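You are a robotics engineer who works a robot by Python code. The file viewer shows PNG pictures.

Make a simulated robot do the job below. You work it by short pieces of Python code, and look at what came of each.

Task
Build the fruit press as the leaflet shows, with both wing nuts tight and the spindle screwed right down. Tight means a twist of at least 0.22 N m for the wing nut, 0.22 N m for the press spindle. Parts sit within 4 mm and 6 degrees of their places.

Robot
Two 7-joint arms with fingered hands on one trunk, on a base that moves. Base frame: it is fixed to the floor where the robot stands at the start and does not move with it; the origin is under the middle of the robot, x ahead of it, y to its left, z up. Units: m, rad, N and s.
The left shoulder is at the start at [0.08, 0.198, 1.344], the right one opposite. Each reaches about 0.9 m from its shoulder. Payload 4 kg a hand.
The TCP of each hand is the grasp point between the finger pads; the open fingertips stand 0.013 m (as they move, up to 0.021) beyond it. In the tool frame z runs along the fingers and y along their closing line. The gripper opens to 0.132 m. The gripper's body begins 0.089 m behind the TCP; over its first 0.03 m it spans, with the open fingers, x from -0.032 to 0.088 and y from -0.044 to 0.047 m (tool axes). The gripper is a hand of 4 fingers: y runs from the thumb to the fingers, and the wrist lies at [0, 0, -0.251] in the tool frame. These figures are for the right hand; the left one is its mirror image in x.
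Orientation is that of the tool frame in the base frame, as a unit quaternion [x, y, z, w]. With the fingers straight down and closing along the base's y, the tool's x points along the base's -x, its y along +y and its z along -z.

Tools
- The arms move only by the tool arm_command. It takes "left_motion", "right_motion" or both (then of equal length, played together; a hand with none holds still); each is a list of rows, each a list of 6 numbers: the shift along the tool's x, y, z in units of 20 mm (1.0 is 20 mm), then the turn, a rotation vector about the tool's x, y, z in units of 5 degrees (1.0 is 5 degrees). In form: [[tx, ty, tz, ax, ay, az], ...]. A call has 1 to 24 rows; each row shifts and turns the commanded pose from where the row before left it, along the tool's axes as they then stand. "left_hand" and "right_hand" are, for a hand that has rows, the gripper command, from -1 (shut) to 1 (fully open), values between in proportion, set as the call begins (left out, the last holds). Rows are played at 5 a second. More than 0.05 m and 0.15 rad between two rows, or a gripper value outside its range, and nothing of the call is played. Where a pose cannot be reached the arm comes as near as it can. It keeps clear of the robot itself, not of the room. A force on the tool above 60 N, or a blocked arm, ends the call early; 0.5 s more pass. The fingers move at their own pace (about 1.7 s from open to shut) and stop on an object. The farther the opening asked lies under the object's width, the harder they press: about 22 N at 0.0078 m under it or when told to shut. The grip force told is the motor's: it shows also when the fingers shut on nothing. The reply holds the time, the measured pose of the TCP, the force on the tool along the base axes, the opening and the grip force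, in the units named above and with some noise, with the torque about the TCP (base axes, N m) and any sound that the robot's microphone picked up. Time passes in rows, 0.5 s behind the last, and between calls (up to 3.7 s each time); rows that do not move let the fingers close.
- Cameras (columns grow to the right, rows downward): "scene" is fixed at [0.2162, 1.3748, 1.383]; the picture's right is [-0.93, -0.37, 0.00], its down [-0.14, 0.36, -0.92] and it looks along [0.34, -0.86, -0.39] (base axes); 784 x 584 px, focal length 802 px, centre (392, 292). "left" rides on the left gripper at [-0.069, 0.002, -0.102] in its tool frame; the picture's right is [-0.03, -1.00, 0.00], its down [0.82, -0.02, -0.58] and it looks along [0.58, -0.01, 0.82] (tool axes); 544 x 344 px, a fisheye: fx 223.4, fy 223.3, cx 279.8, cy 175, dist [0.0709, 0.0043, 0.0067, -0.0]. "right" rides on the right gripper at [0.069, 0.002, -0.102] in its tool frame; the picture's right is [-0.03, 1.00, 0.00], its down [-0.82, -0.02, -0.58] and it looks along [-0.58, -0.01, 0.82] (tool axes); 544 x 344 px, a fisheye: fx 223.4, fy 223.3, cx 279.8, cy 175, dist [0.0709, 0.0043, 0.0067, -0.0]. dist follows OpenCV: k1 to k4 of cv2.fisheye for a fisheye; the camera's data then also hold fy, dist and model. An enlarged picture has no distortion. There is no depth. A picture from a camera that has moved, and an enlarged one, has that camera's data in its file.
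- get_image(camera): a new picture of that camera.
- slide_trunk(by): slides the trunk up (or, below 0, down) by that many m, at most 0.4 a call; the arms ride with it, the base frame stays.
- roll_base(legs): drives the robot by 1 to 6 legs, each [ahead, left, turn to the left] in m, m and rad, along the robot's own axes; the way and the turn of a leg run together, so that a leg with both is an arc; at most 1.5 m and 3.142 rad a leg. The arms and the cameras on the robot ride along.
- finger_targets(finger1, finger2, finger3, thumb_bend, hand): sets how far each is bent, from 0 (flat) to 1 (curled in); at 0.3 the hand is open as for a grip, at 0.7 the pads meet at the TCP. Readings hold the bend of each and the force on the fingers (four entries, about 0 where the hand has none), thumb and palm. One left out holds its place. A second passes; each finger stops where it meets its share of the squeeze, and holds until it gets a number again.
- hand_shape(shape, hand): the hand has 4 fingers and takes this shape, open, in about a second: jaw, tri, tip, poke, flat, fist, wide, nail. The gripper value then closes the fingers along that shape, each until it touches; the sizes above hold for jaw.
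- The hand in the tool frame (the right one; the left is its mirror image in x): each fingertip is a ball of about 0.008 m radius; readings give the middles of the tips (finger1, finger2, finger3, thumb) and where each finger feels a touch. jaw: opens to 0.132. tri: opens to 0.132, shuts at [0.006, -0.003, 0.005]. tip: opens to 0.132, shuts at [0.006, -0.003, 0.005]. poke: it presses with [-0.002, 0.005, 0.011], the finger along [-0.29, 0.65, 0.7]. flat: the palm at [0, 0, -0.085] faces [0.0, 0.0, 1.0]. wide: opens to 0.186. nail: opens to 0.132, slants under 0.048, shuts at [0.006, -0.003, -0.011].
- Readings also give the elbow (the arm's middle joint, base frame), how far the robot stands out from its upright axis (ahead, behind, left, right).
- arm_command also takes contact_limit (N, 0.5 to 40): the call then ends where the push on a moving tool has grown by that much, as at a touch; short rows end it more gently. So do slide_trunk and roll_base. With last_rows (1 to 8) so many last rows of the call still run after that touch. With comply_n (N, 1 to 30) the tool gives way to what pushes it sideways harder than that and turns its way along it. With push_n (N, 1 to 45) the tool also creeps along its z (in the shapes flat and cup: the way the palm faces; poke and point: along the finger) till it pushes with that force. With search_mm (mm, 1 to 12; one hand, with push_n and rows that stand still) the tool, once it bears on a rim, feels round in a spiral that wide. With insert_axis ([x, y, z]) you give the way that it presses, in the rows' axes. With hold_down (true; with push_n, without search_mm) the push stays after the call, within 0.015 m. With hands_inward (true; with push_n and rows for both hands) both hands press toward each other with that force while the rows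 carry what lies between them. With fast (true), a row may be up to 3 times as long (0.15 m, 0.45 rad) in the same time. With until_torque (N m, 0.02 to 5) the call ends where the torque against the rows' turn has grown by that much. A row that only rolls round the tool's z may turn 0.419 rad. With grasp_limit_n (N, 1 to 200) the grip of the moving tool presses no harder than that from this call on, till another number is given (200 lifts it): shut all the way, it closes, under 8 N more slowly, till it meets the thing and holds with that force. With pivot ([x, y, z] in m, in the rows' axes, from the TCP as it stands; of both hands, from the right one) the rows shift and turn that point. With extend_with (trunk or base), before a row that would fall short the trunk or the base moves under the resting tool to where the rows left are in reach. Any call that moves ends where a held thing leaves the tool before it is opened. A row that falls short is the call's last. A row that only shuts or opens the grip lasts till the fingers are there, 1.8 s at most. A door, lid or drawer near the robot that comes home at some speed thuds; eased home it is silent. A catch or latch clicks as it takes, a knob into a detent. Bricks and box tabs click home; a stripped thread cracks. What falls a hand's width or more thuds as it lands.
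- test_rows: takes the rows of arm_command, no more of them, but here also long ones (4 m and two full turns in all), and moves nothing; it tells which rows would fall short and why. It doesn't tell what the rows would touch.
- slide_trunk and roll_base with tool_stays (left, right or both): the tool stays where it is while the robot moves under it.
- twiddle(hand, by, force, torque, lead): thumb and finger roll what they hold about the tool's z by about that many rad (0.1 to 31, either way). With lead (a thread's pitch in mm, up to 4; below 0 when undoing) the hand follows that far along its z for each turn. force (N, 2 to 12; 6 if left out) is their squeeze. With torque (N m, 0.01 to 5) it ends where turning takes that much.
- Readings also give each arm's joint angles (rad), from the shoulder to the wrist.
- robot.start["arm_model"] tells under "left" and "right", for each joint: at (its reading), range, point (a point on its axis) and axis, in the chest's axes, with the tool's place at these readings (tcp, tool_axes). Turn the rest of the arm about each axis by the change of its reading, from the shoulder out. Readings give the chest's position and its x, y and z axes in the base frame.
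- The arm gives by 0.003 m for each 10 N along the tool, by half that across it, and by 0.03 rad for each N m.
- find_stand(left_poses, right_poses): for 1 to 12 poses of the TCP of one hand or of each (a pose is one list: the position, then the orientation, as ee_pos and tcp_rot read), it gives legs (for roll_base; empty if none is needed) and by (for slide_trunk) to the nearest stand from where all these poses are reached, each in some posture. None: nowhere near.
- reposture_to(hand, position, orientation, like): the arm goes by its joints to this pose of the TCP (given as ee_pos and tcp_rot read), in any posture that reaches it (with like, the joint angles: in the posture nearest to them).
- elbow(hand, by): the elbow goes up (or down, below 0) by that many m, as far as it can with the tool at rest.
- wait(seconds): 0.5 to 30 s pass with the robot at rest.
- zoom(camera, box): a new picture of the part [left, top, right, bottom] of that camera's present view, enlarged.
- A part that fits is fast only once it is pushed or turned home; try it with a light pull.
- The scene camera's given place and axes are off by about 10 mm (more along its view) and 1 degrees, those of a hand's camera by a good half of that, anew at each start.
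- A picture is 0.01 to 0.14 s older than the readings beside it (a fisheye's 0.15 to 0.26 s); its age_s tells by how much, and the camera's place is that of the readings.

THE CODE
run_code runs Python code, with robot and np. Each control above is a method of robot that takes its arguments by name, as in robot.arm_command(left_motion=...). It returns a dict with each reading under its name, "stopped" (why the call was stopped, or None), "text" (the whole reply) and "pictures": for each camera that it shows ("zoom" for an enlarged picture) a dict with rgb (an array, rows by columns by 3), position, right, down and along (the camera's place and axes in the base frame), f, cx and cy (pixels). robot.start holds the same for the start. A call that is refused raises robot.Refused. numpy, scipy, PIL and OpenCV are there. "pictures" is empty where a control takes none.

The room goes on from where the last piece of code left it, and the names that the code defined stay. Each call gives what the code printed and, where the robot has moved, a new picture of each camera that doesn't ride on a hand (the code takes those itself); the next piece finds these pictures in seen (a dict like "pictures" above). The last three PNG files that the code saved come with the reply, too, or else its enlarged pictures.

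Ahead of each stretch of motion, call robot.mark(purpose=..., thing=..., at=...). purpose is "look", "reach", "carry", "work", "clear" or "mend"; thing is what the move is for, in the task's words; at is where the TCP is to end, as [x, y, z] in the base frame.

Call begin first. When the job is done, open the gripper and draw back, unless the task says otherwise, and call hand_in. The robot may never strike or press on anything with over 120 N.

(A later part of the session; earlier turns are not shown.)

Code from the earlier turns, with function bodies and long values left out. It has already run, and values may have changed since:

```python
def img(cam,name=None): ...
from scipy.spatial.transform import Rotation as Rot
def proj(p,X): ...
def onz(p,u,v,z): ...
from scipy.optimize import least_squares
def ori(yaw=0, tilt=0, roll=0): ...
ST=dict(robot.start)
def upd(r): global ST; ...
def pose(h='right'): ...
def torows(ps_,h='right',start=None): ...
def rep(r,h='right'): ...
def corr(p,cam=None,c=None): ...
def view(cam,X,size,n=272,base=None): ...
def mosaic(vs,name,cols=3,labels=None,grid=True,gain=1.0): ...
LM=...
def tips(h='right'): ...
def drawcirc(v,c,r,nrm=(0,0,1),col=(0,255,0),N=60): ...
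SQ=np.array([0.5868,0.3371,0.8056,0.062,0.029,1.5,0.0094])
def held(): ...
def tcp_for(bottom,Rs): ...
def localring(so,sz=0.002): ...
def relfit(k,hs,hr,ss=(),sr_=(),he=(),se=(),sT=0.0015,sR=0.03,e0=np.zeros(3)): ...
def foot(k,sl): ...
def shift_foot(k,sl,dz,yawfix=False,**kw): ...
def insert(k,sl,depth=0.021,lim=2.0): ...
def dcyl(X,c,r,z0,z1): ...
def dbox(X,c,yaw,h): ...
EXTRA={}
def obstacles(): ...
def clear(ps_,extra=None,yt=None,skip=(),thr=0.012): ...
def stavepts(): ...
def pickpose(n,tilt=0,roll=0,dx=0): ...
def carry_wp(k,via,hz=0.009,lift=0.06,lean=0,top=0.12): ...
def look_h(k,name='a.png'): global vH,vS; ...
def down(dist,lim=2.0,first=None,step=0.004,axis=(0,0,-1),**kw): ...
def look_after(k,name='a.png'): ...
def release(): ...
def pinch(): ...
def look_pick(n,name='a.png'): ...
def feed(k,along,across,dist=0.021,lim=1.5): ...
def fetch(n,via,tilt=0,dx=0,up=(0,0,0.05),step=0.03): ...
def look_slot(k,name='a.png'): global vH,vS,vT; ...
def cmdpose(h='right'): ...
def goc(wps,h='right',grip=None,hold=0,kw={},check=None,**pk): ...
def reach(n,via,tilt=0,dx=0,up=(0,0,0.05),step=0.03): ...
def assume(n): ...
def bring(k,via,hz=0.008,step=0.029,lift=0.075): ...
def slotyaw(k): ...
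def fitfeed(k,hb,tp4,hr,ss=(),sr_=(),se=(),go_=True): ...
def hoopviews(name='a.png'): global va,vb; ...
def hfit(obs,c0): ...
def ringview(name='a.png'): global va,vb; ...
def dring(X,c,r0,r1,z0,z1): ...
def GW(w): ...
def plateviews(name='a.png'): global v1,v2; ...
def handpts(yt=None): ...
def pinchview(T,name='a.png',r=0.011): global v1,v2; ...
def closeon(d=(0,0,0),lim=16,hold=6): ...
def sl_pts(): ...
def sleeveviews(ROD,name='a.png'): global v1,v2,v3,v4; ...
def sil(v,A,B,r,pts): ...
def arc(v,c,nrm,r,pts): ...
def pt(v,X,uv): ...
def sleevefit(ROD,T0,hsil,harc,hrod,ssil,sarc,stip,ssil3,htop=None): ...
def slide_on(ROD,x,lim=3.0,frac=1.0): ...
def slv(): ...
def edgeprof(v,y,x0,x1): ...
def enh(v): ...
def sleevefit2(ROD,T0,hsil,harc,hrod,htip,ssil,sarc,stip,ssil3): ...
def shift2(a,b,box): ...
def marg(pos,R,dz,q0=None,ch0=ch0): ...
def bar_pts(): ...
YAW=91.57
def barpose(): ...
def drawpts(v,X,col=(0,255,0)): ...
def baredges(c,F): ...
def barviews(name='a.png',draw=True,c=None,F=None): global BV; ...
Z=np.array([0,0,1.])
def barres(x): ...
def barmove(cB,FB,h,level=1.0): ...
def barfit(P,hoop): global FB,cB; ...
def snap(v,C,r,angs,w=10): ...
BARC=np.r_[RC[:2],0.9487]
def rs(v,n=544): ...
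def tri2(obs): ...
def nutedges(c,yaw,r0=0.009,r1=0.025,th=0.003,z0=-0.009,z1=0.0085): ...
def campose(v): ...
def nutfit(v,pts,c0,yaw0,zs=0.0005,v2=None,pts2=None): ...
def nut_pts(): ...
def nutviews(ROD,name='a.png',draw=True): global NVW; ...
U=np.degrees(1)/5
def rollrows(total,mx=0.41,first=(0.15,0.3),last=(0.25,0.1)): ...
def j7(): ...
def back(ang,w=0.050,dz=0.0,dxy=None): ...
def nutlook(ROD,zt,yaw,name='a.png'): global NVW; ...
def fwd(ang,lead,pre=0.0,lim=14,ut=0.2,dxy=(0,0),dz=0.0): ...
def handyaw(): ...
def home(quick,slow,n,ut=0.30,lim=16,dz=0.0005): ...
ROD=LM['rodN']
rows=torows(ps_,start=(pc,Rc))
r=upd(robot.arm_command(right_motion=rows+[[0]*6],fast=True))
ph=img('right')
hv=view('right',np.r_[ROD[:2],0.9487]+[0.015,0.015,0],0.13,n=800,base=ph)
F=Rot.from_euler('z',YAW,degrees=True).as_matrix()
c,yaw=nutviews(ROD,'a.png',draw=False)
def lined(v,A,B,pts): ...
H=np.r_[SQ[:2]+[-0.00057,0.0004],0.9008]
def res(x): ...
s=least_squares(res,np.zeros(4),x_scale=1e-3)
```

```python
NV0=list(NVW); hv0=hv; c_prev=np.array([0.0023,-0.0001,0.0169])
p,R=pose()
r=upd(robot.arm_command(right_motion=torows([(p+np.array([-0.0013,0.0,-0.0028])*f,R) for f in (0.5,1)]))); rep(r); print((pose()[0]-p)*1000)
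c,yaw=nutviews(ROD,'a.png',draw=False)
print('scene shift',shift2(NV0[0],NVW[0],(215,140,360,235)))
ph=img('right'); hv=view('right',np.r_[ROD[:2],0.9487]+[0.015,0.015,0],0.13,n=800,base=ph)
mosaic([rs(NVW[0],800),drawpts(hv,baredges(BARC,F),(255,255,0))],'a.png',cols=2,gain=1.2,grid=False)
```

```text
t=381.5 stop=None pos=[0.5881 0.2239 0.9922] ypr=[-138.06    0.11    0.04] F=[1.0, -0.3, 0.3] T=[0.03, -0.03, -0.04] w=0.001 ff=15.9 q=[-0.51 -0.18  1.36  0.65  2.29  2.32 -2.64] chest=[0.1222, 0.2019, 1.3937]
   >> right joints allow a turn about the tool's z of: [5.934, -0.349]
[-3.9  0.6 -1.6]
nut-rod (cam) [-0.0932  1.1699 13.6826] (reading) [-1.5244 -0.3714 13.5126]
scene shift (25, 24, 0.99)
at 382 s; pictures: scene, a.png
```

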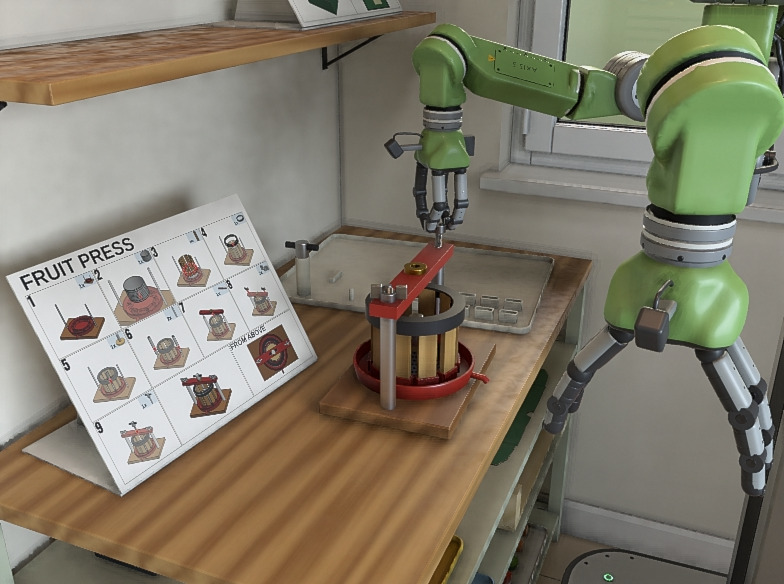

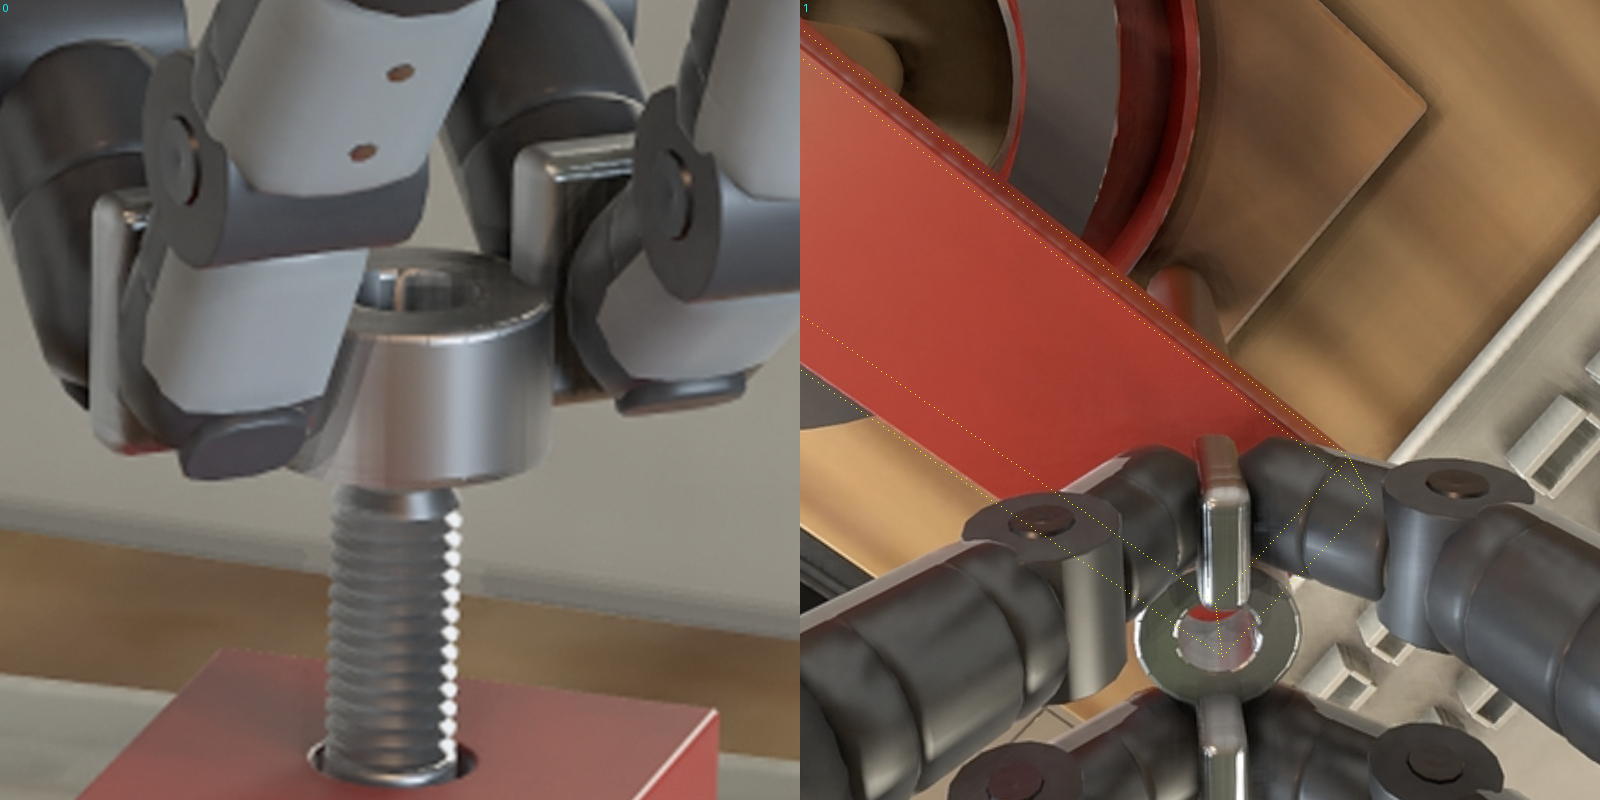

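```python
p,R=pose()
r=upd(robot.slide_trunk(by=-0.020,contact_limit=4)); rep(r); print((pose()[0]-p)*1000,r['right_finger forces'])
c,yaw=nutviews(ROD)
```

```text
t=383.6 stop=the force on the tool changed by as much as was asked; the commanded pose is now the measured one pos=[0.5884 0.223  0.9734] ypr=[-138.06    0.11    0.04] F=[3.3, -2.4, -0.7] T=[0.02, -0.06, -0.02] w=0.001 ff=15.7 q=[-0.51 -0.18  1.37  0.64  2.3   2.3  -2.63] chest=[0.1231, 0.202, 1.3768]
   >> stopped: the force on the tool changed by as much as was asked; the commanded pose is now the measured one
[  0.3  -0.9 -18.8] [16.0, 15.2, 13.3, 0.1, 14.8, 0.0]
nut-rod (cam) [ 0.3068 -0.1301 -5.8174] (reading) [-1.2244 -1.2714 -5.2874]
at 384 s; pictures: scene, a.png
```

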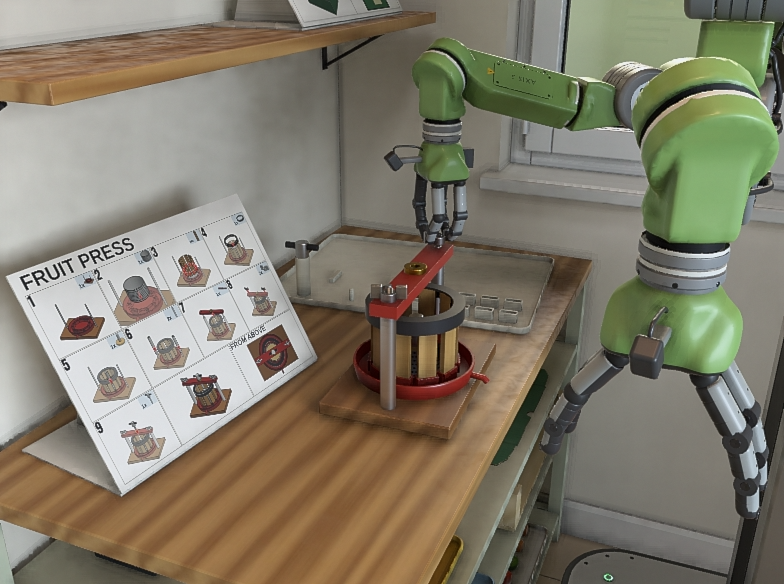

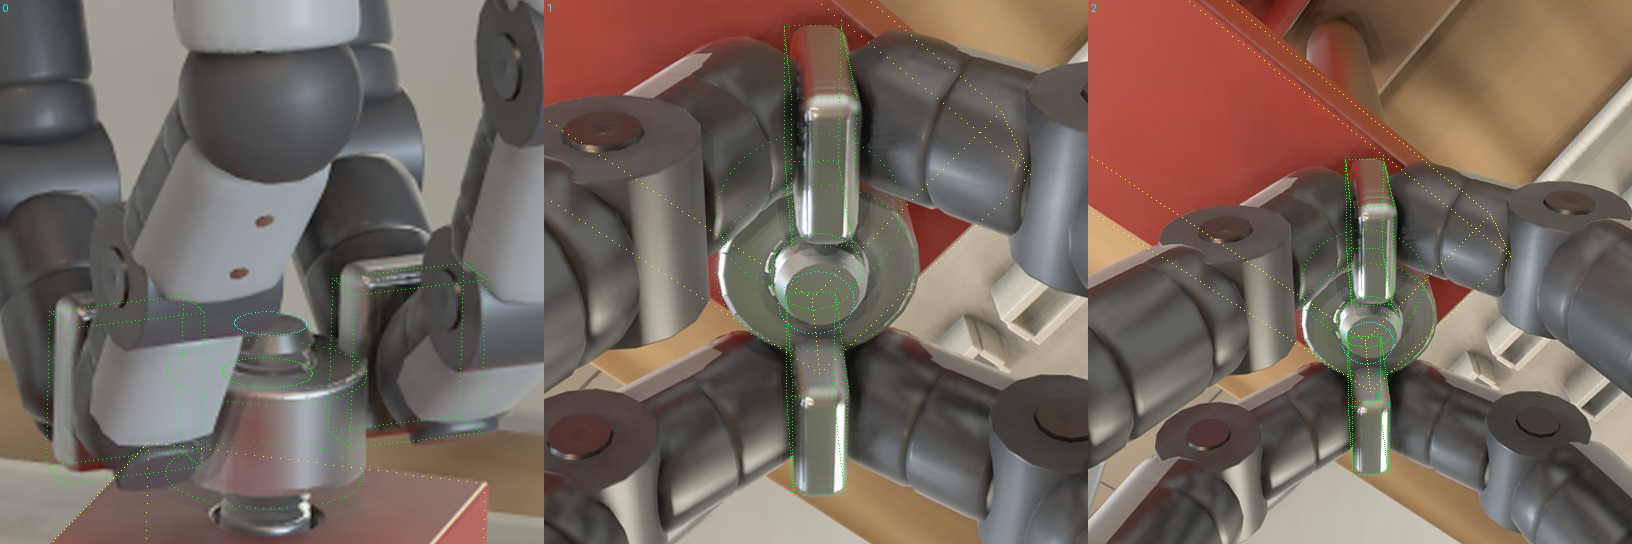

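```python
robot.mark(purpose='work',thing='second wing nut',at=[0.5902,0.2224,0.968])
p,R=pose(); d=R.T@np.array([0.0004,-0.0003,0])/0.02; y0=handyaw()
A1=2.92-j7(); print(A1)
rows=[[d[0],d[1],0,0,0,0]]+rollrows(A1,first=(0.12,0.2,0.3))
piv=[-0.0008,0.0015,0.0]
try:
    r=upd(robot.arm_command(right_motion=rows,push_n=3,until_torque=0.3,pivot=piv))
except robot.Refused as e:
    print('refused',e)
    rows=[[d[0],d[1],0.0008/0.02,0,0,0]]+[[0,0,0.0015*(q[5]/U)/(2*np.pi)/0.02,0,0,q[5]] for q in rows[1:]]
    r=upd(robot.arm_command(right_motion=rows,fast=True,until_torque=0.3,pivot=piv))
rep(r); print((pose()[0]-p)*1000,r['right_finger forces'],r['right_fingertips'])
c,yaw=nutviews(ROD)
```

```text
5.547
t=387.6 stop=None pos=[0.5899 0.2219 0.9719] ypr=[-96.16   0.     0.  ] F=[1.8, 2.4, 1.1] T=[0.07, 0.01, 0.02] w=0.0009 ff=16.1 q=[-0.51  0.11  0.63  1.34  1.83  2.88  2.45] chest=[0.1221, 0.2024, 1.3769]
   >> right joints allow a turn about the tool's z of: [0.524, -5.934]
[ 1.5 -1.1 -1.5] [15.7, 15.7, 13.8, 0.0, 15.8, 0.0] [[0.0181, 0.0092, 0.0052], [-0.0186, 0.0087, 0.0045], [-0.0181, -0.0065, 0.0051], [0.0176, -0.0069, 0.005]]
nut-rod (cam) [ 1.5592 -1.0706 -6.787 ] (reading) [ 1.354  -1.5839 -6.787 ]
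at 388 s; pictures: scene, a.png
```

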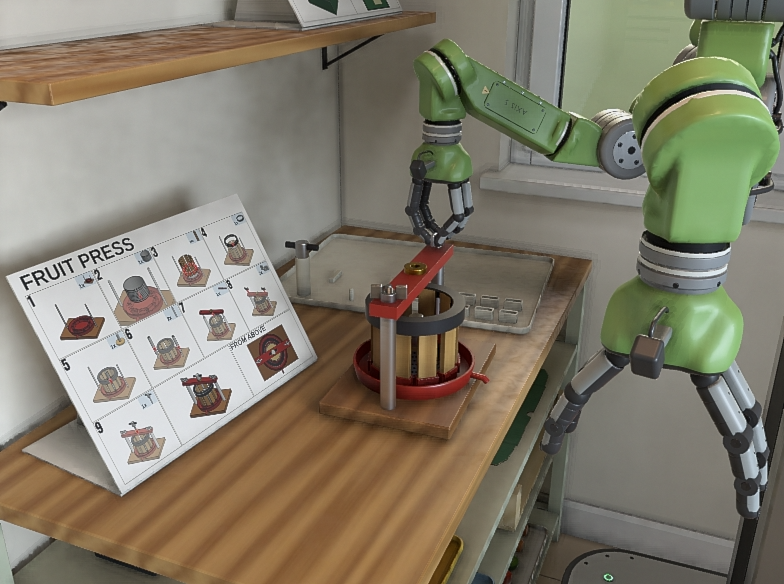

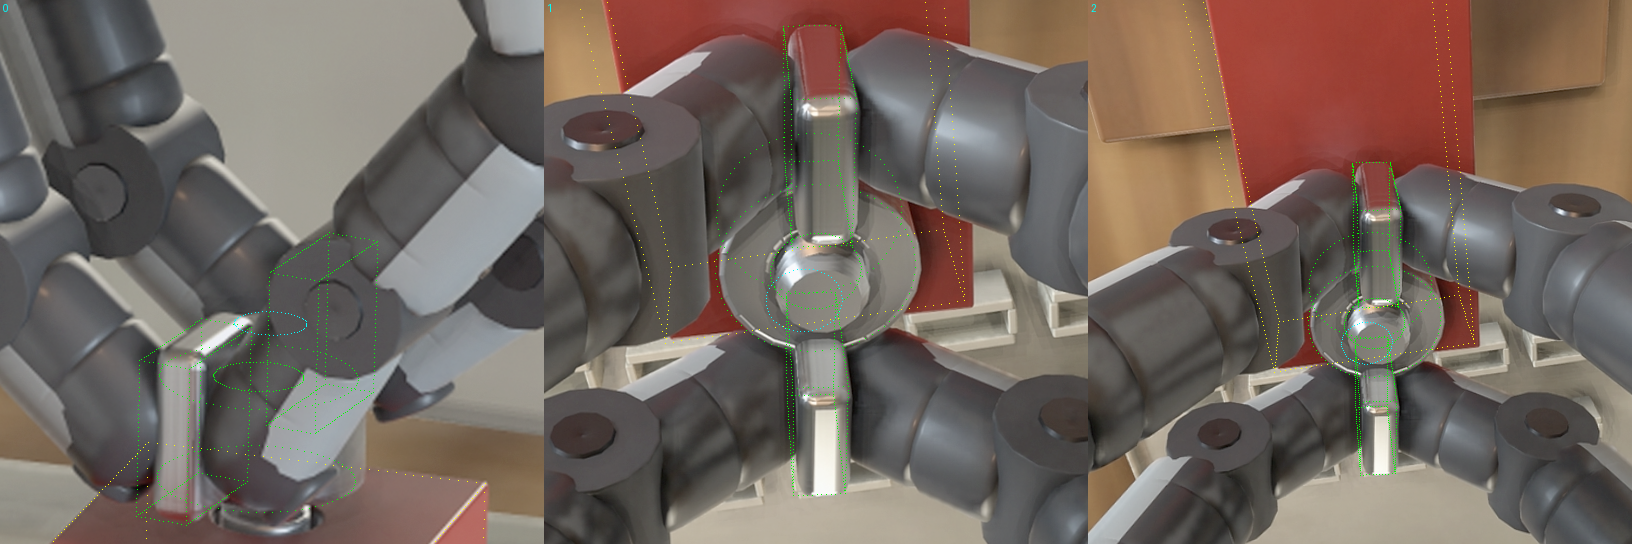

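```python
p,R=pose(); pc,Rc=cmdpose(); dxy=(R@[-0.0008,0.0015,0])[:2]+np.array([0.0003,0.0004]); print((pc-ROD)*1000,dxy*1000)
wing=handyaw()
r=back(np.pi,dxy=dxy,dz=0.0012); print('skew',(wing-handyaw()+90)%180-90)
r=fwd(np.pi+0.38,0.0015,ut=0.25); wing=handyaw(); assert not r['stopped']
r=back(2*np.pi-0.03); print('skew',(wing-handyaw()+90)%180-90)
nutlook(ROD,0.9667-0.0015*9.07/6.283,wing)
```

```text
[-1.7384  0.6495 -1.1339] [ 1.7055 -0.5564]
t=391.4 stop=None pos=[0.5897 0.2217 0.9704] ypr=[84.32 -0.02 -0.32] F=[-0.6, -0.2, 0.4] T=[0.03, 0.01, -0.02] w=0.05 ff=0.1 q=[-0.51 -0.13  1.17  0.86  2.2   2.44 -0.33] chest=[0.1221, 0.2015, 1.3762]
   >> right joints allow a turn about the tool's z of: [3.665, -2.793]
[0.0, 0.1, 0.1, 0.0, 0.0, 0.1]
skew -0.48567958086374574
t=395.8 stop=None pos=[0.5896 0.222  0.9703] ypr=[-117.48   -0.22    0.14] F=[-1.0, -0.1, 1.0] T=[0.02, 0.02, 0.04] w=0.0023 ff=14.2 q=[-0.51  0.09  0.65  1.3   1.89  2.81  2.89] chest=[0.1221, 0.2012, 1.3793]
   >> right joints allow a turn about the tool's z of: [0.175, -6.283]
moved [-0.1  0.3 -0.1] [11.9, 12.4, 12.0, 0.0, 13.6, 0.0] [[0.0182, 0.0065, 0.0045], [-0.0173, 0.0087, 0.0038], [-0.0187, -0.0072, 0.0037], [0.0183, -0.0085, 0.0053]]
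t=401.1 stop=None pos=[0.5905 0.2221 0.9698] ypr=[-118.82    0.1     0.06] F=[-0.4, 0.2, -0.3] T=[0.0, -0.01, -0.04] w=0.0506 ff=0.1 q=[-0.51 -0.2   1.48  0.48  2.38  2.18 -2.89] chest=[0.122, 0.2008, 1.3795]
   >> right joints allow a turn about the tool's z of: [6.283, -0.175]
[0.0, 0.0, 0.0, 0.0, 0.0, 0.1]
skew 1.3357914718303476
TCP-rod cam [ 0.5352 -0.4405 -0.8013] reading [ 0.373  -0.3544 -1.7807] cmd [ 0.1306 -0.1692 -1.5306]
at 401 s; pictures: scene, a.png
```

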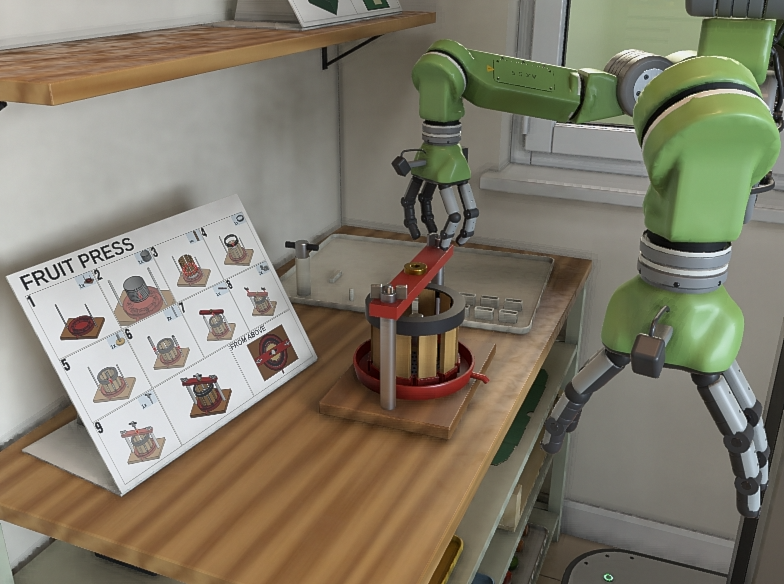

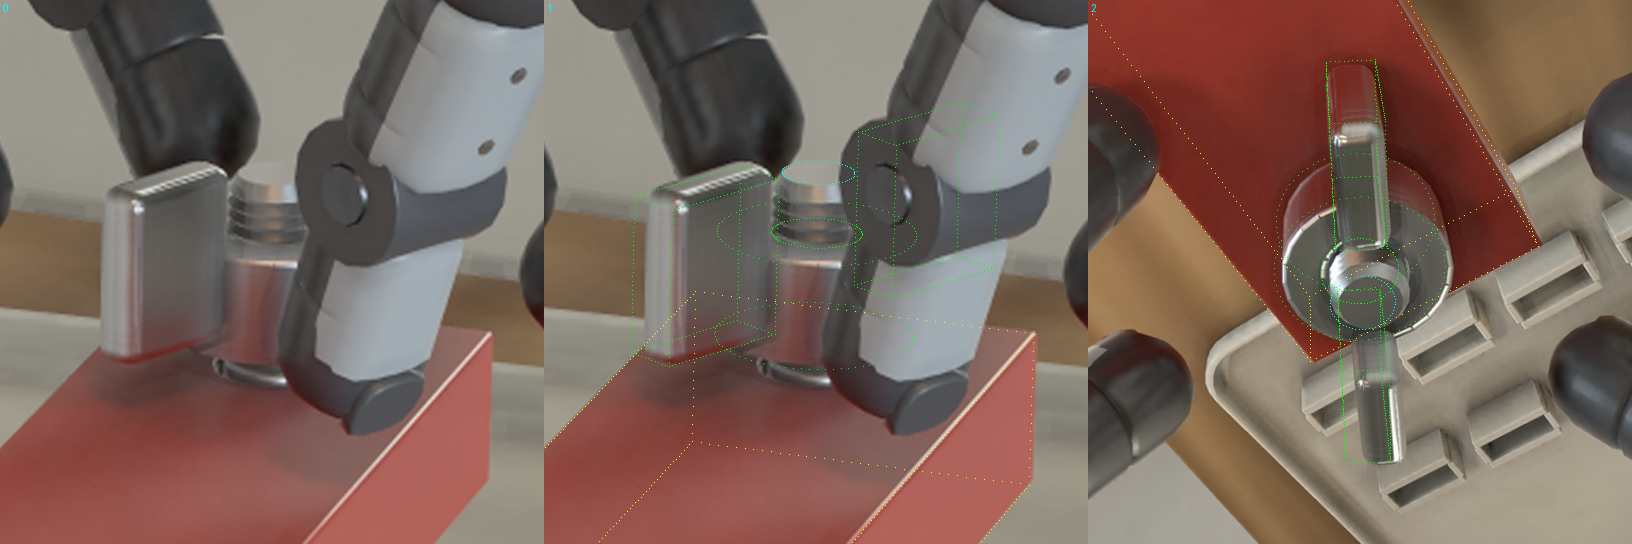

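```python
for k in range(2):
    r=fwd(2*np.pi-0.03,0.0015,ut=0.25); wing=handyaw()+4; assert not r['stopped']
    r=back(2*np.pi-0.03,dz=0.001 if k==0 else 0); print('skew',(wing-handyaw()+90)%180-90)
nutlook(ROD,0.9618,wing)
```

```text
t=407.3 stop=None pos=[0.59   0.223  0.9691] ypr=[-117.64    0.2     0.12] F=[0.9, 2.6, -0.3] T=[0.07, -0.02, 0.04] w=0.0034 ff=13.8 q=[-0.51  0.11  0.62  1.33  1.89  2.82  2.88] chest=[0.1225, 0.2016, 1.3795]
   >> right joints allow a turn about the tool's z of: [0.175, -6.283]
moved [-0.5  0.9 -0.7] [12.9, 12.5, 11.7, 0.0, 13.6, 0.0] [[0.0185, 0.005, 0.0044], [-0.018, 0.0088, 0.0046], [-0.0179, -0.0063, 0.0044], [0.0186, -0.0101, 0.005]]
t=412.8 stop=None pos=[0.5918 0.2205 0.9689] ypr=[-119.17    0.12    0.47] F=[0.2, 0.3, 0.0] T=[0.0, -0.01, -0.02] w=0.0498 ff=0.0 q=[-0.51 -0.21  1.51  0.47  2.37  2.19 -2.89] chest=[0.1215, 0.2028, 1.3744]
   >> right joints allow a turn about the tool's z of: [6.283, -0.175]
[0.0, 0.1, 0.0, 0.0, 0.0, 0.1]
skew 5.532873866788066
t=418.4 stop=None pos=[0.5893 0.2213 0.967 ] ypr=[-117.9     0.2     0.12] F=[-2.6, -2.0, 1.7] T=[-0.02, 0.01, 0.02] w=0.0047 ff=13.8 q=[-0.51  0.1   0.63  1.31  1.91  2.79  2.91] chest=[0.1219, 0.2003, 1.3804]
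   >> right joints allow a turn about the tool's z of: [0.175, -6.283]
moved [-2.5  0.8 -1.9] [11.9, 13.8, 15.1, 0.0, 11.4, 0.0] [[0.0186, 0.0056, 0.0037], [-0.0178, 0.0103, 0.0053], [-0.0178, -0.0065, 0.0046], [0.0181, -0.0101, 0.0039]]
t=423.7 stop=None pos=[0.589  0.2218 0.9669] ypr=[-119.07    0.      0.  ] F=[-0.3, -0.1, -0.3] T=[-0.01, 0.02, -0.01] w=0.0504 ff=0.0 q=[-0.51 -0.2   1.49  0.47  2.37  2.19 -2.89] chest=[0.1223, 0.2007, 1.3745]
   >> right joints allow a turn about the tool's z of: [6.283, -0.175]
[0.0, 0.1, 0.1, 0.0, 0.0, 0.0]
skew 5.179243756079103
TCP-rod cam [ 0.8945  0.4124 -2.8807] reading [-1.127  -0.6544 -4.6807] cmd [ 0.1705 -0.2497 -3.4805]
at 424 s; pictures: scene, a.png
```

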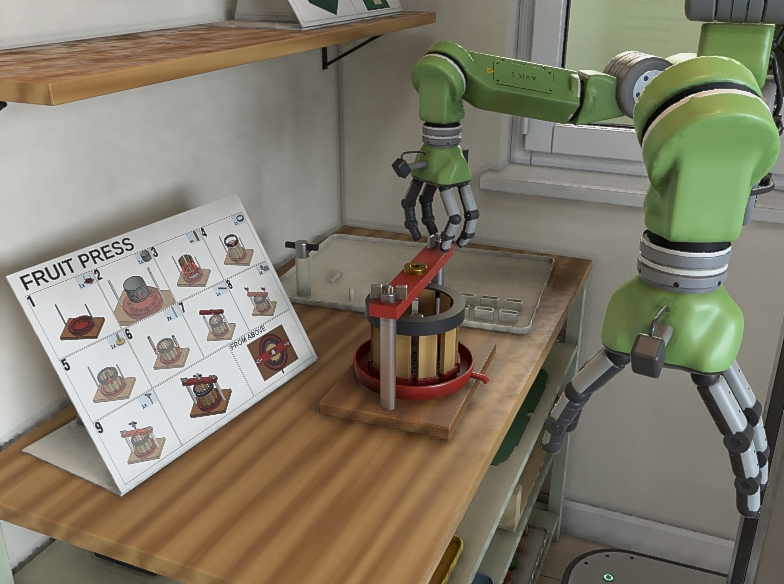

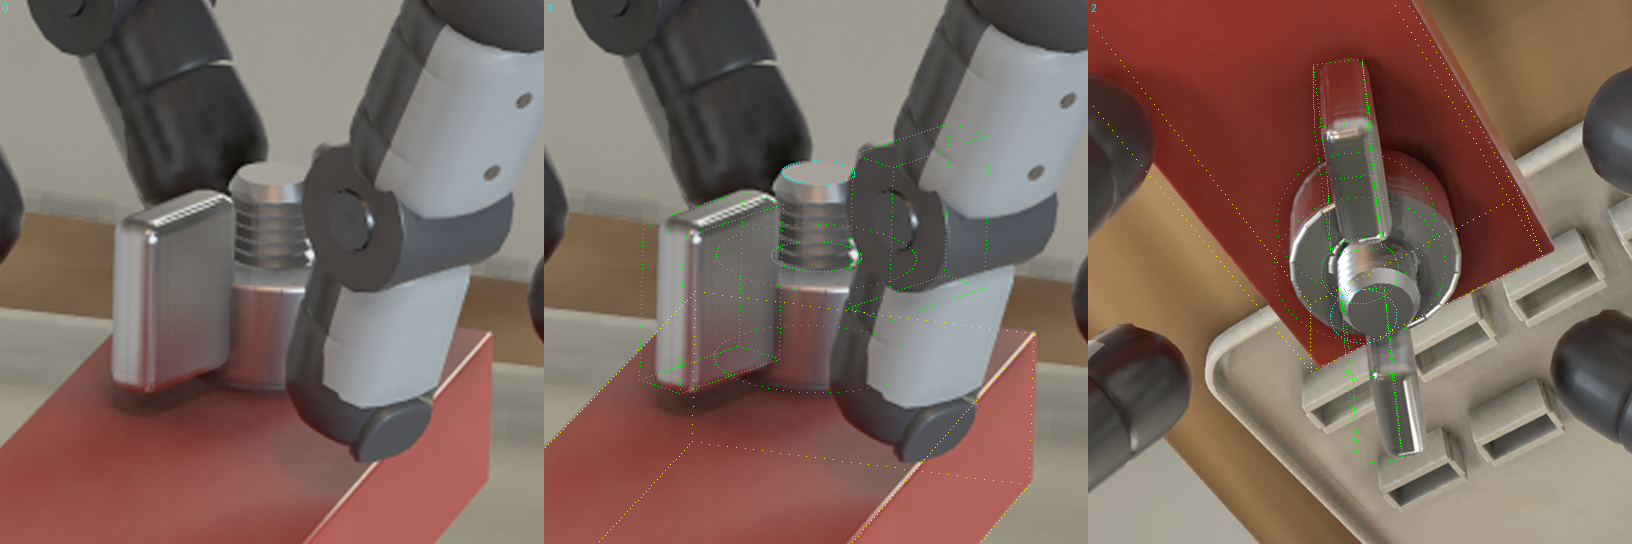

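```python
r=home(3.4,2.6,14)
nutlook(ROD,0.9607,handyaw()+10)
```

```text
Traceback (most recent call last):
  File "code193", line 2, in <module>
    r=home(3.4,2.6,14)
  File "code178", line 5, in home
    t=robot.test_rows(right_motion=rows)['text']; assert 'every row' in t,t
      ~~~~~~~~~~~~~~~^^^^^^^^^^^^^^^^^^^
Refused: the rows must be a list of 1 to 24 entries
at 424 s; pictures: none, as the robot has not moved
```

```python
r=home(3.4,2.45,13)
nutlook(ROD,0.9607,handyaw()+10)
```

```text
t=429.9 stop=stopped in row 21 (right hand): the torque grew by the amount asked; the commanded pose is now the measured one pos=[0.5892 0.221  0.9657] ypr=[-50.05   0.     0.  ] F=[-1.3, 2.1, 0.6] T=[0.01, 0.0, 0.11] w=0.0057 ff=16.4 q=[-0.51  0.04  0.75  1.22  2.01  2.69  1.82] chest=[0.1227, 0.201, 1.3793]
   >> right joints allow a turn about the tool's z of: [1.222, -5.236] | stopped in row 21 (right hand): the torque grew by the amount asked; the commanded pose is now the measured one
turned 5.078556224280189 [ 0.2 -0.8 -1.2] [12.3, 16.1, 15.1, 0.0, 12.7, 0.1] [[0.0179, 0.0049, 0.0036], [-0.0183, 0.0123, 0.0051], [-0.018, -0.0033, 0.0043], [0.018, -0.0122, 0.0048]]
TCP-rod cam [-0.3583 -1.6378 -5.3807] reading [-0.927  -1.4544 -5.8807] cmd [-0.2737 -0.1632 -5.8818]
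at 430 s; pictures: scene, a.png
```

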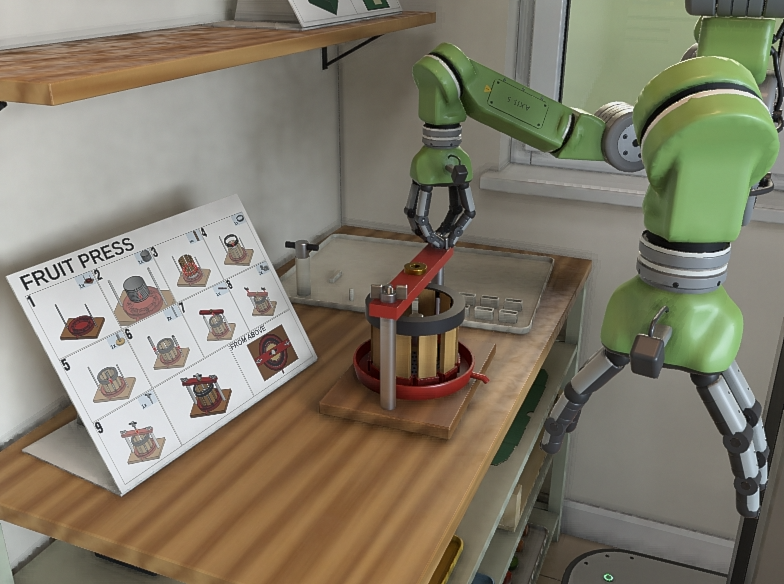

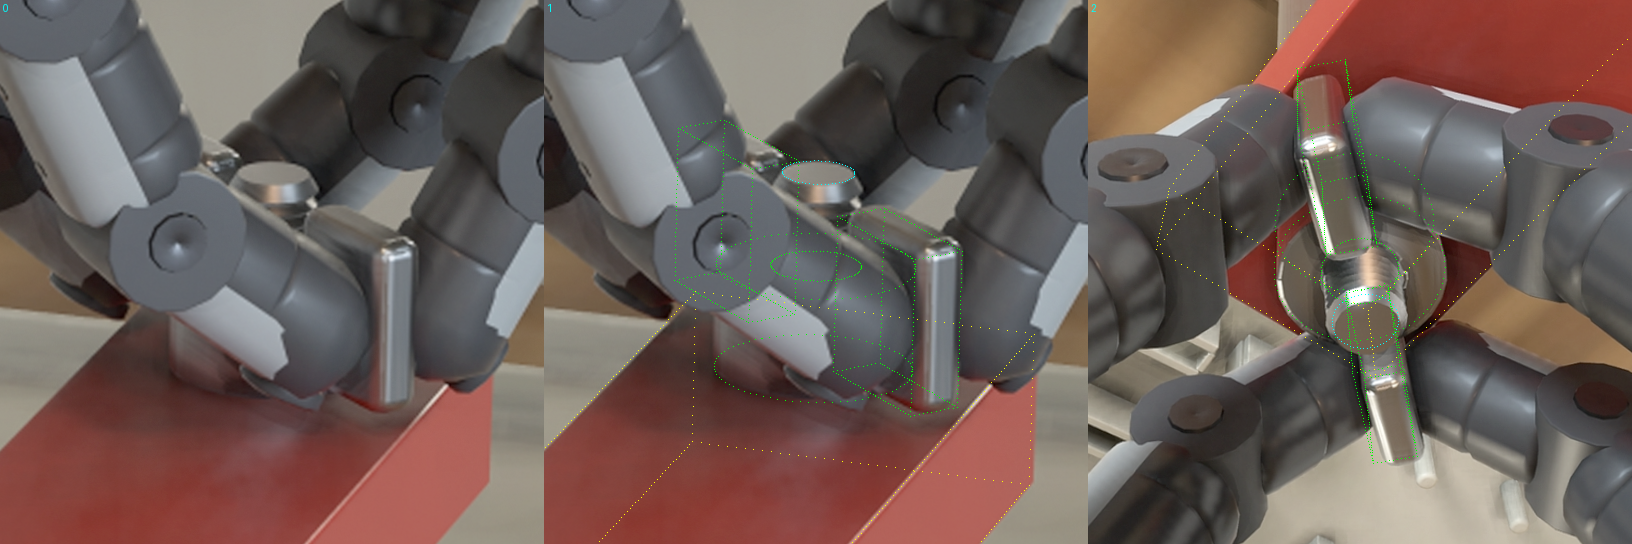

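```python
vb=list(NVW); y0=handyaw()
r=upd(robot.arm_command(right_motion=[[0,0,0,0,0,0.019*U]]*3+[[0]*6]*2,until_torque=0.42)); rep(r); print(y0-handyaw(),r['right_finger forces'],r['right_fingertips'])
nutlook(ROD,0.9607,y0+11); print('wing shift',shift2(vb[0],NVW[0],(372,235,418,400)))
NUTN_YAW=y0+11
ps=img('scene'); SPV=[view('scene',np.array([0.905,0.093,0.858]),0.09,n=544,base=ps),view('scene',np.array([0.905,0.093,0.785]),0.09,n=544,base=ps)]
mosaic([NVW[0]]+SPV,'a.png',cols=3,gain=1.2,grid=False)
```

```text
t=431.9 stop=None pos=[0.5891 0.2211 0.9656] ypr=[-52.82   0.15  -0.2 ] F=[1.8, 2.8, -0.4] T=[0.01, 0.0, 0.38] w=0.0057 ff=16.1 q=[-0.51  0.04  0.75  1.22  2.    2.7   1.86] chest=[0.1231, 0.2014, 1.3793]
   >> right joints allow a turn about the tool's z of: [1.222, -5.236]
2.768467410807915 [11.3, 20.7, 13.2, 0.0, 16.2, 0.0] [[0.0176, 0.0043, 0.0042], [-0.0186, 0.0135, 0.0045], [-0.0177, -0.0032, 0.0039], [0.018, -0.0122, 0.0048]]
TCP-rod cam [ 0.5186 -1.1413 -5.0583] reading [-1.027  -1.3544 -5.9807] cmd [-0.7194  0.0684 -5.7321]
wing shift (-1, 0, 0.99)
at 432 s; pictures: scene, a.png
```

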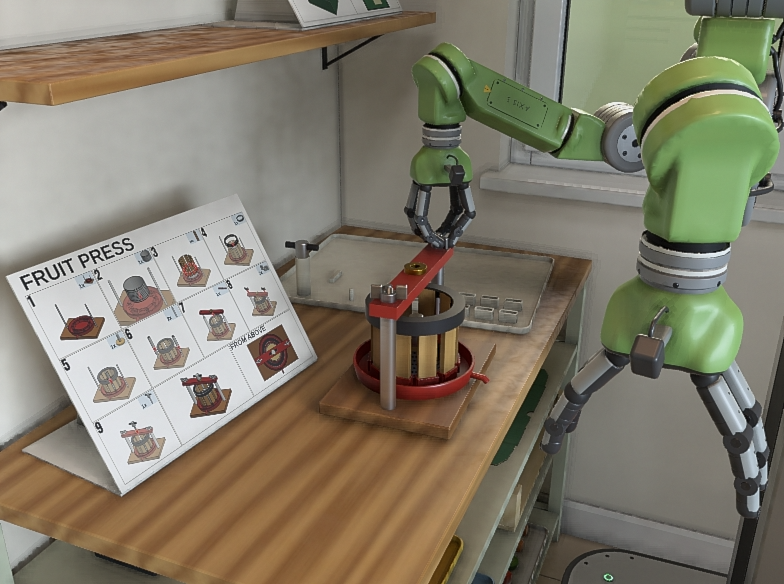

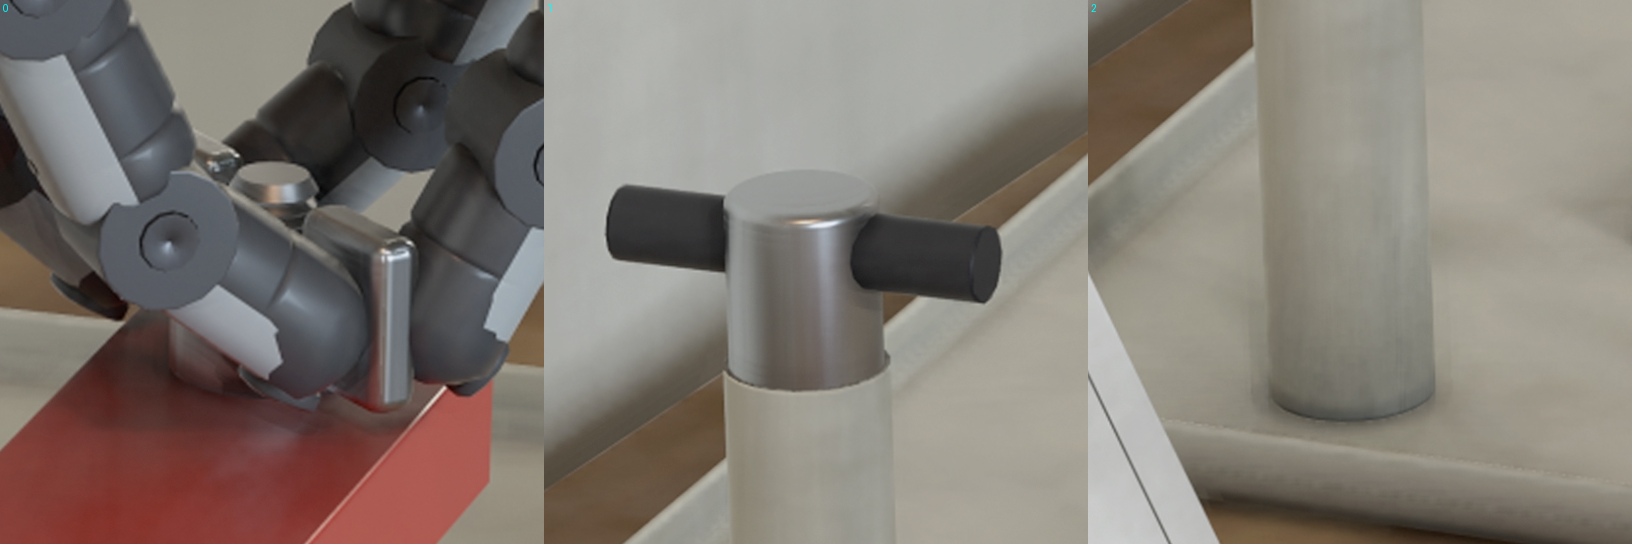

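```python
print([l for l in ST['text'].split('\n') if 'stands' in l or 'travel' in l])
foot=onz(corr(SPV[1]),264,390,0.7635); print('foot',foot)
def onvert(v,uv,xy):
    s=least_squares(lambda z:pt(v,np.r_[xy,z[0]],uv),[0.85]); return s.x[0],s.fun*1000
print('top',onvert(SPV[0],(257,198),foot[:2]),'head bottom',onvert(SPV[0],(263,362),foot[:2]))
def res(x):
    u=np.array([np.cos(x[1]),np.sin(x[1]),0]); c=np.r_[foot[:2],x[0]]
    return np.r_[pt(SPV[0],c+u*x[2],(78,222)),pt(SPV[0],c-u*x[2],(442,265))]*1000
s=least_squares(res,[0.868,0,0.035],x_scale=[1e-3,0.01,1e-3]); print('T-bar z,yaw,half',s.x[0],np.degrees(s.x[1]),s.x[2],s.fun)
SPF=foot; TBZ,TBY,TBL=s.x[0],np.degrees(s.x[1]),s.x[2]
for name,tl,dx,dzz in (('d',25,-0.0163,-0.0076),('d',30,-0.0156,-0.009),('e',25,0.0143,-0.0076),('e',30,0.014,-0.009),('e',20,0.014,-0.006)):
    R_=ori(TBY,tl); P_=np.r_[foot[0]+dx,foot[1],TBZ+dzz]-R_@[0,0,0.005]
    for dz in (-0.03,-0.06,-0.09,-0.12): print(name,tl,dz,marg(P_,R_,dz))
    clear([(P_+[0,0,0.10],R_)]*1,skip=tuple(k for k in obstacles() if k!='shelf'),thr=0.1)
```

```text
['trunk travel left (down, up): [-0.79, 0.05]', 'stands out: [0.529, 0.275, 0.717, 0.287]']
foot [0.9071 0.0934 0.7635]
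top (np.float64(0.8707631736637883), array([-0.0258,  0.0009])) head bottom (np.float64(0.8418566295315995), array([-0.0879,  0.003 ]))
T-bar z,yaw,half 0.8628117203711481 3.8664793594912474 0.03288154580221312 [-0.0187 -0.0004 -0.0186  0.0016]
d 25 -0.03 (array([-0.14,  0.88, -0.01,  0.68,  2.74,  1.33,  1.28]), np.float64(0.0001), np.float64(0.13), 5)
d 25 -0.06 (array([-0.14,  0.85,  0.05,  0.77,  2.69,  1.46,  1.23]), np.float64(0.0001), np.float64(0.17), 5)
d 25 -0.09 (array([-0.14,  0.83,  0.1 ,  0.82,  2.65,  1.57,  1.18]), np.float64(0.0), np.float64(0.22), 5)
d 25 -0.12 (array([-0.14,  0.83,  0.14,  0.87,  2.61,  1.67,  1.14]), np.float64(0.0), np.float64(0.26), 5)
1 rows; close to: {'shelf': (-9.0, 'row', 1, 'hand')}
d 30 -0.03 (array([-0.14,  0.76,  0.04,  0.81,  2.74,  1.28,  1.3 ]), np.float64(0.0001), np.float64(0.12), 5)
d 30 -0.06 (array([-0.14,  0.73,  0.09,  0.88,  2.7 ,  1.4 ,  1.25]), np.float64(0.0), np.float64(0.16), 5)
d 30 -0.09 (array([-0.14,  0.72,  0.13,  0.93,  2.66,  1.51,  1.21]), np.float64(0.0), np.float64(0.2), 5)
d 30 -0.12 (array([-0.14,  0.72,  0.17,  0.97,  2.63,  1.61,  1.16]), np.float64(0.0), np.float64(0.24), 5)
1 rows; close to: {'shelf': (6.7, 'row', 1, 'hand')}
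e 25 -0.03 (array([-0.13,  1.2 , -0.19,  0.33,  2.83,  1.03,  1.38]), np.float64(0.0057), np.float64(0.03), 5)
e 25 -0.06 (array([-0.13,  1.16, -0.1 ,  0.36,  2.79,  1.16,  1.33]), np.float64(0.0008), np.float64(0.07), 5)
e 25 -0.09 (array([-0.13,  1.09, -0.06,  0.56,  2.73,  1.36,  1.26]), np.float64(0.0001), np.float64(0.13), 5)
e 25 -0.12 (array([-0.13,  1.05,  0.  ,  0.63,  2.68,  1.49,  1.21]), np.float64(0.0001), np.float64(0.18), 5)
1 rows; close to: {'shelf': (-16.9, 'row', 1, 'hand')}
e 30 -0.03 (array([-0.13,  1.  , -0.05,  0.47,  2.82,  1.06,  1.37]), np.float64(0.0003), np.float64(0.05), 5)
e 30 -0.06 (array([-0.13,  0.94, -0.02,  0.65,  2.76,  1.23,  1.31]), np.float64(0.0001), np.float64(0.1), 5)
e 30 -0.09 (array([-0.13,  0.91,  0.03,  0.73,  2.72,  1.36,  1.26]), np.float64(0.0001), np.float64(0.14), 5)
e 30 -0.12 (array([-0.13,  0.9 ,  0.08,  0.79,  2.68,  1.47,  1.22]), np.float64(0.0001), np.float64(0.18), 5)
1 rows; close to: {'shelf': (-5.6, 'row', 1, 'hand')}
e 20 -0.03 (array([-0.13,  1.22, -0.2 ,  0.33,  2.82,  1.1 ,  1.35]), np.float64(0.0138), np.float64(0.04), 5)
e 20 -0.06 (array([-0.13,  1.27, -0.2 ,  0.33,  2.79,  1.19,  1.32]), np.float64(0.0085), np.float64(0.07), 5)
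e 20 -0.09 (array([-0.13,  1.31, -0.2 ,  0.34,  2.76,  1.27,  1.29]), np.float64(0.0044), np.float64(0.1), 5)
e 20 -0.12 (array([-0.13,  1.31, -0.14,  0.35,  2.73,  1.38,  1.25]), np.float64(0.0014), np.float64(0.13), 5)
1 rows; close to: {'shelf': (-23.4, 'row', 1, 'hand')}
at 432 s; pictures: none, as the robot has not moved
```

```python
EXTRA['nutN']=lambda X:dcyl(X,LM['rodN'],0.026,0.949,0.972)
EXTRA['spindle']=lambda X:dcyl(X,SPF,0.0135,0.76,0.871)
EXTRA['tbar']=lambda X:dbox(X,np.r_[SPF[:2],TBZ],TBY,np.array([0.033,0.006,0.006]))
pc,Rc=cmdpose()
robot.mark(purpose='clear',thing='second wing nut',at=[0.59,0.222,1.005])
ps_=[(pc,Rc)]+[(pc+[0,0,z],Rc) for z in (0.006,0.02,0.036)]
r=upd(robot.arm_command(right_motion=torows(ps_,start=(pc,Rc)),right_hand=GW(0.030))); rep(r)
Rs=ori(3.9,32); PIN=np.r_[SPF[:2],0.860]; PS=PIN-Rs@np.array([-0.018,0,0.0045]); HOV=0.066
robot.mark(purpose='reach',thing='press spindle',at=[float(v_) for v_ in PS])
r=goc([(np.array([0.64,0.185,1.01]),ori(-35,8)),(PS+[-0.09,0.005,HOV+0.01],ori(0,30)),(PS+[0,0,HOV],Rs)],grip=GW(0.042),step=0.03,astep=0.1,check=dict(min=8))
def spedges(c,yaw):
    """c = head top centre"""
    a=np.radians(yaw); u=np.array([np.cos(a),np.sin(a),0]); w=np.array([-u[1],u[0],0]); t=np.linspace(0,6.28,90)[:,None]
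    E=[c+[0,0,z]+0.01275*(np.cos(t)*u+np.sin(t)*w) for z in(0,-0.029)]+[c+[0,0,-0.008]+s_*0.033*u+0.00625*(np.cos(t[::2])*w+np.sin(t[::2])*Z) for s_ in(-1,1)]
    return np.concatenate(E)
SPT=np.r_[SPF[:2],0.8708]
ph=img('right','h.png'); ps=img('scene'); tp=tips()
vs=[view('right',SPT-[0,0,0.01],0.09,n=544,base=ph),view('scene',SPT+[0,0,0.025],0.12,n=544,base=ps)]
mosaic([drawcirc(drawcirc(drawpts(v,spedges(SPT,TBY)),tp[1],0.008,v['along']),tp[2],0.008,v['along']) for v in vs],'a.png',cols=2,gain=1.3,grid=False); print(tp,campose(vs[0]))
```

```text
t=434.2 stop=None pos=[0.59   0.2211 1.0008] ypr=[-53.49   0.26  -0.26] F=[0.2, -0.4, 0.2] T=[-0.02, 0.0, 0.0] w=0.0298 ff=0.0 q=[-0.51  0.    0.93  1.11  1.91  2.8   1.78] chest=[0.1218, 0.2018, 1.3845]
   >> right joints allow a turn about the tool's z of: [1.222, -5.236]
16 rows; close to: {}
t=437.9 stop=None pos=[0.8896 0.0918 0.921 ] ypr=[  3.99 -31.93  -0.19] F=[-0.7, 0.0, 1.0] T=[0.02, 0.0, 0.0] w=0.0416 ff=0.2 q=[-0.14  0.66  0.19  0.73  2.76  1.2   1.33] chest=[0.1235, 0.2012, 1.3837]
   >> right joints allow a turn about the tool's z of: [1.571, -4.363]
   target [0.8894 0.0922 0.9203]
[[0.8754 0.1193 0.9069]
 [0.9047 0.1223 0.9262]
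 [0.9093 0.0635 0.9268]
 [0.8787 0.0614 0.9068]] [0.8906 0.0924 0.9218]
at 438 s; pictures: scene, h.png, a.png
```

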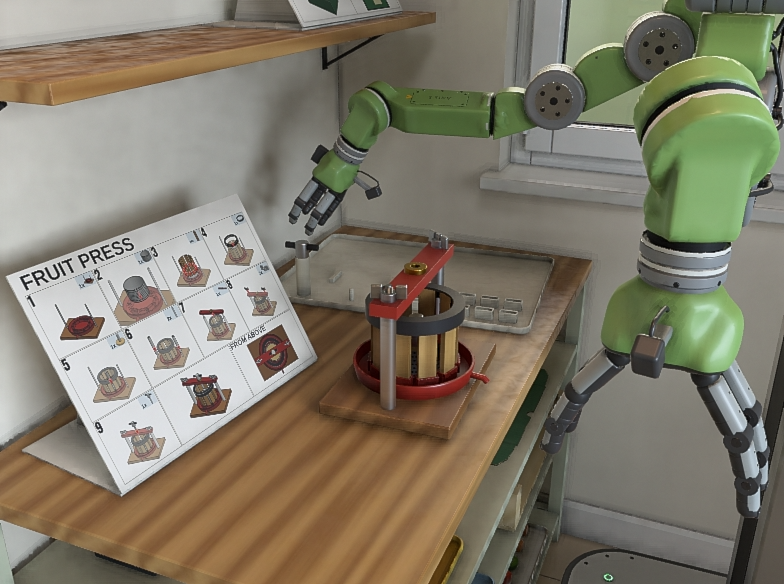

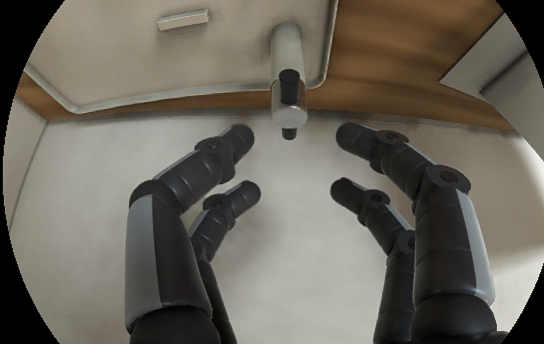

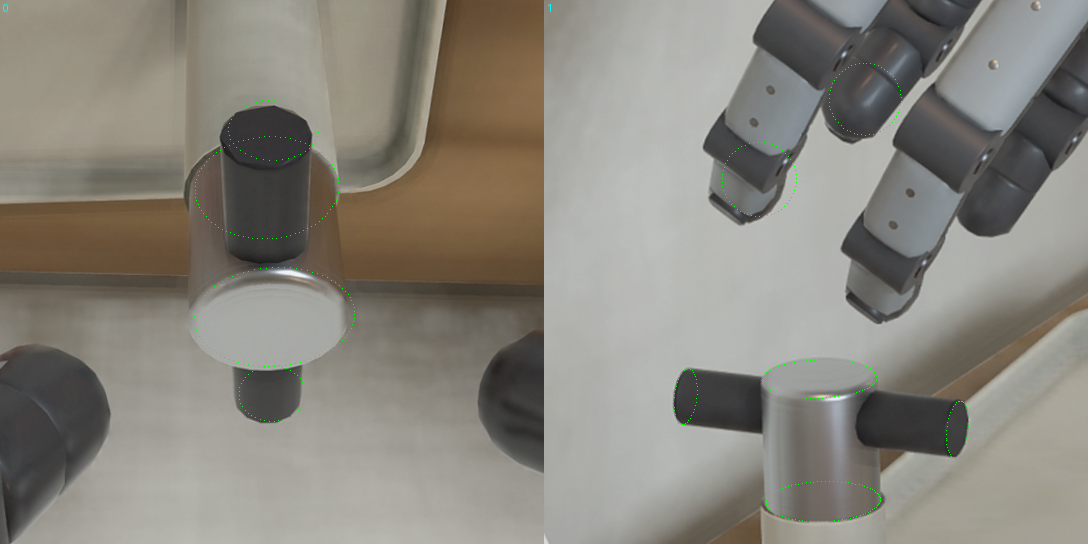

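```python
r=upd(robot.slide_trunk(by=-0.067)); rep(r); print(tips(),r['right_finger forces'])
ph=img('right'); ps=img('scene'); tp=tips()
vs=[view('right',SPT-[0,0,0.01],0.08,n=544,base=ph),view('scene',SPT-[0,0,0.01],0.08,n=544,base=ps)]
mosaic([drawcirc(drawcirc(drawpts(v,spedges(SPT,TBY)),tp[1],0.008,v['along']),tp[2],0.008,v['along']) for v in vs],'a.png',cols=2,gain=1.3,grid=False); print(campose(vs[0]))
```

```text
t=439.2 stop=None pos=[0.8892 0.0928 0.8551] ypr=[  3.82 -31.94  -0.02] F=[-0.1, 0.8, 0.0] T=[-0.01, 0.0, 0.0] w=0.0416 ff=0.0 q=[-0.14  0.66  0.19  0.74  2.76  1.21  1.33] chest=[0.1235, 0.2005, 1.3178]
[[0.875  0.1203 0.841 ]
 [0.9043 0.1233 0.8603]
 [0.9089 0.0644 0.8609]
 [0.8783 0.0624 0.8408]] [0.0, 0.1, 0.0, 0.0, 0.1, 0.0]
[0.89   0.0921 0.8561]
at 439 s; pictures: scene, a.png
```

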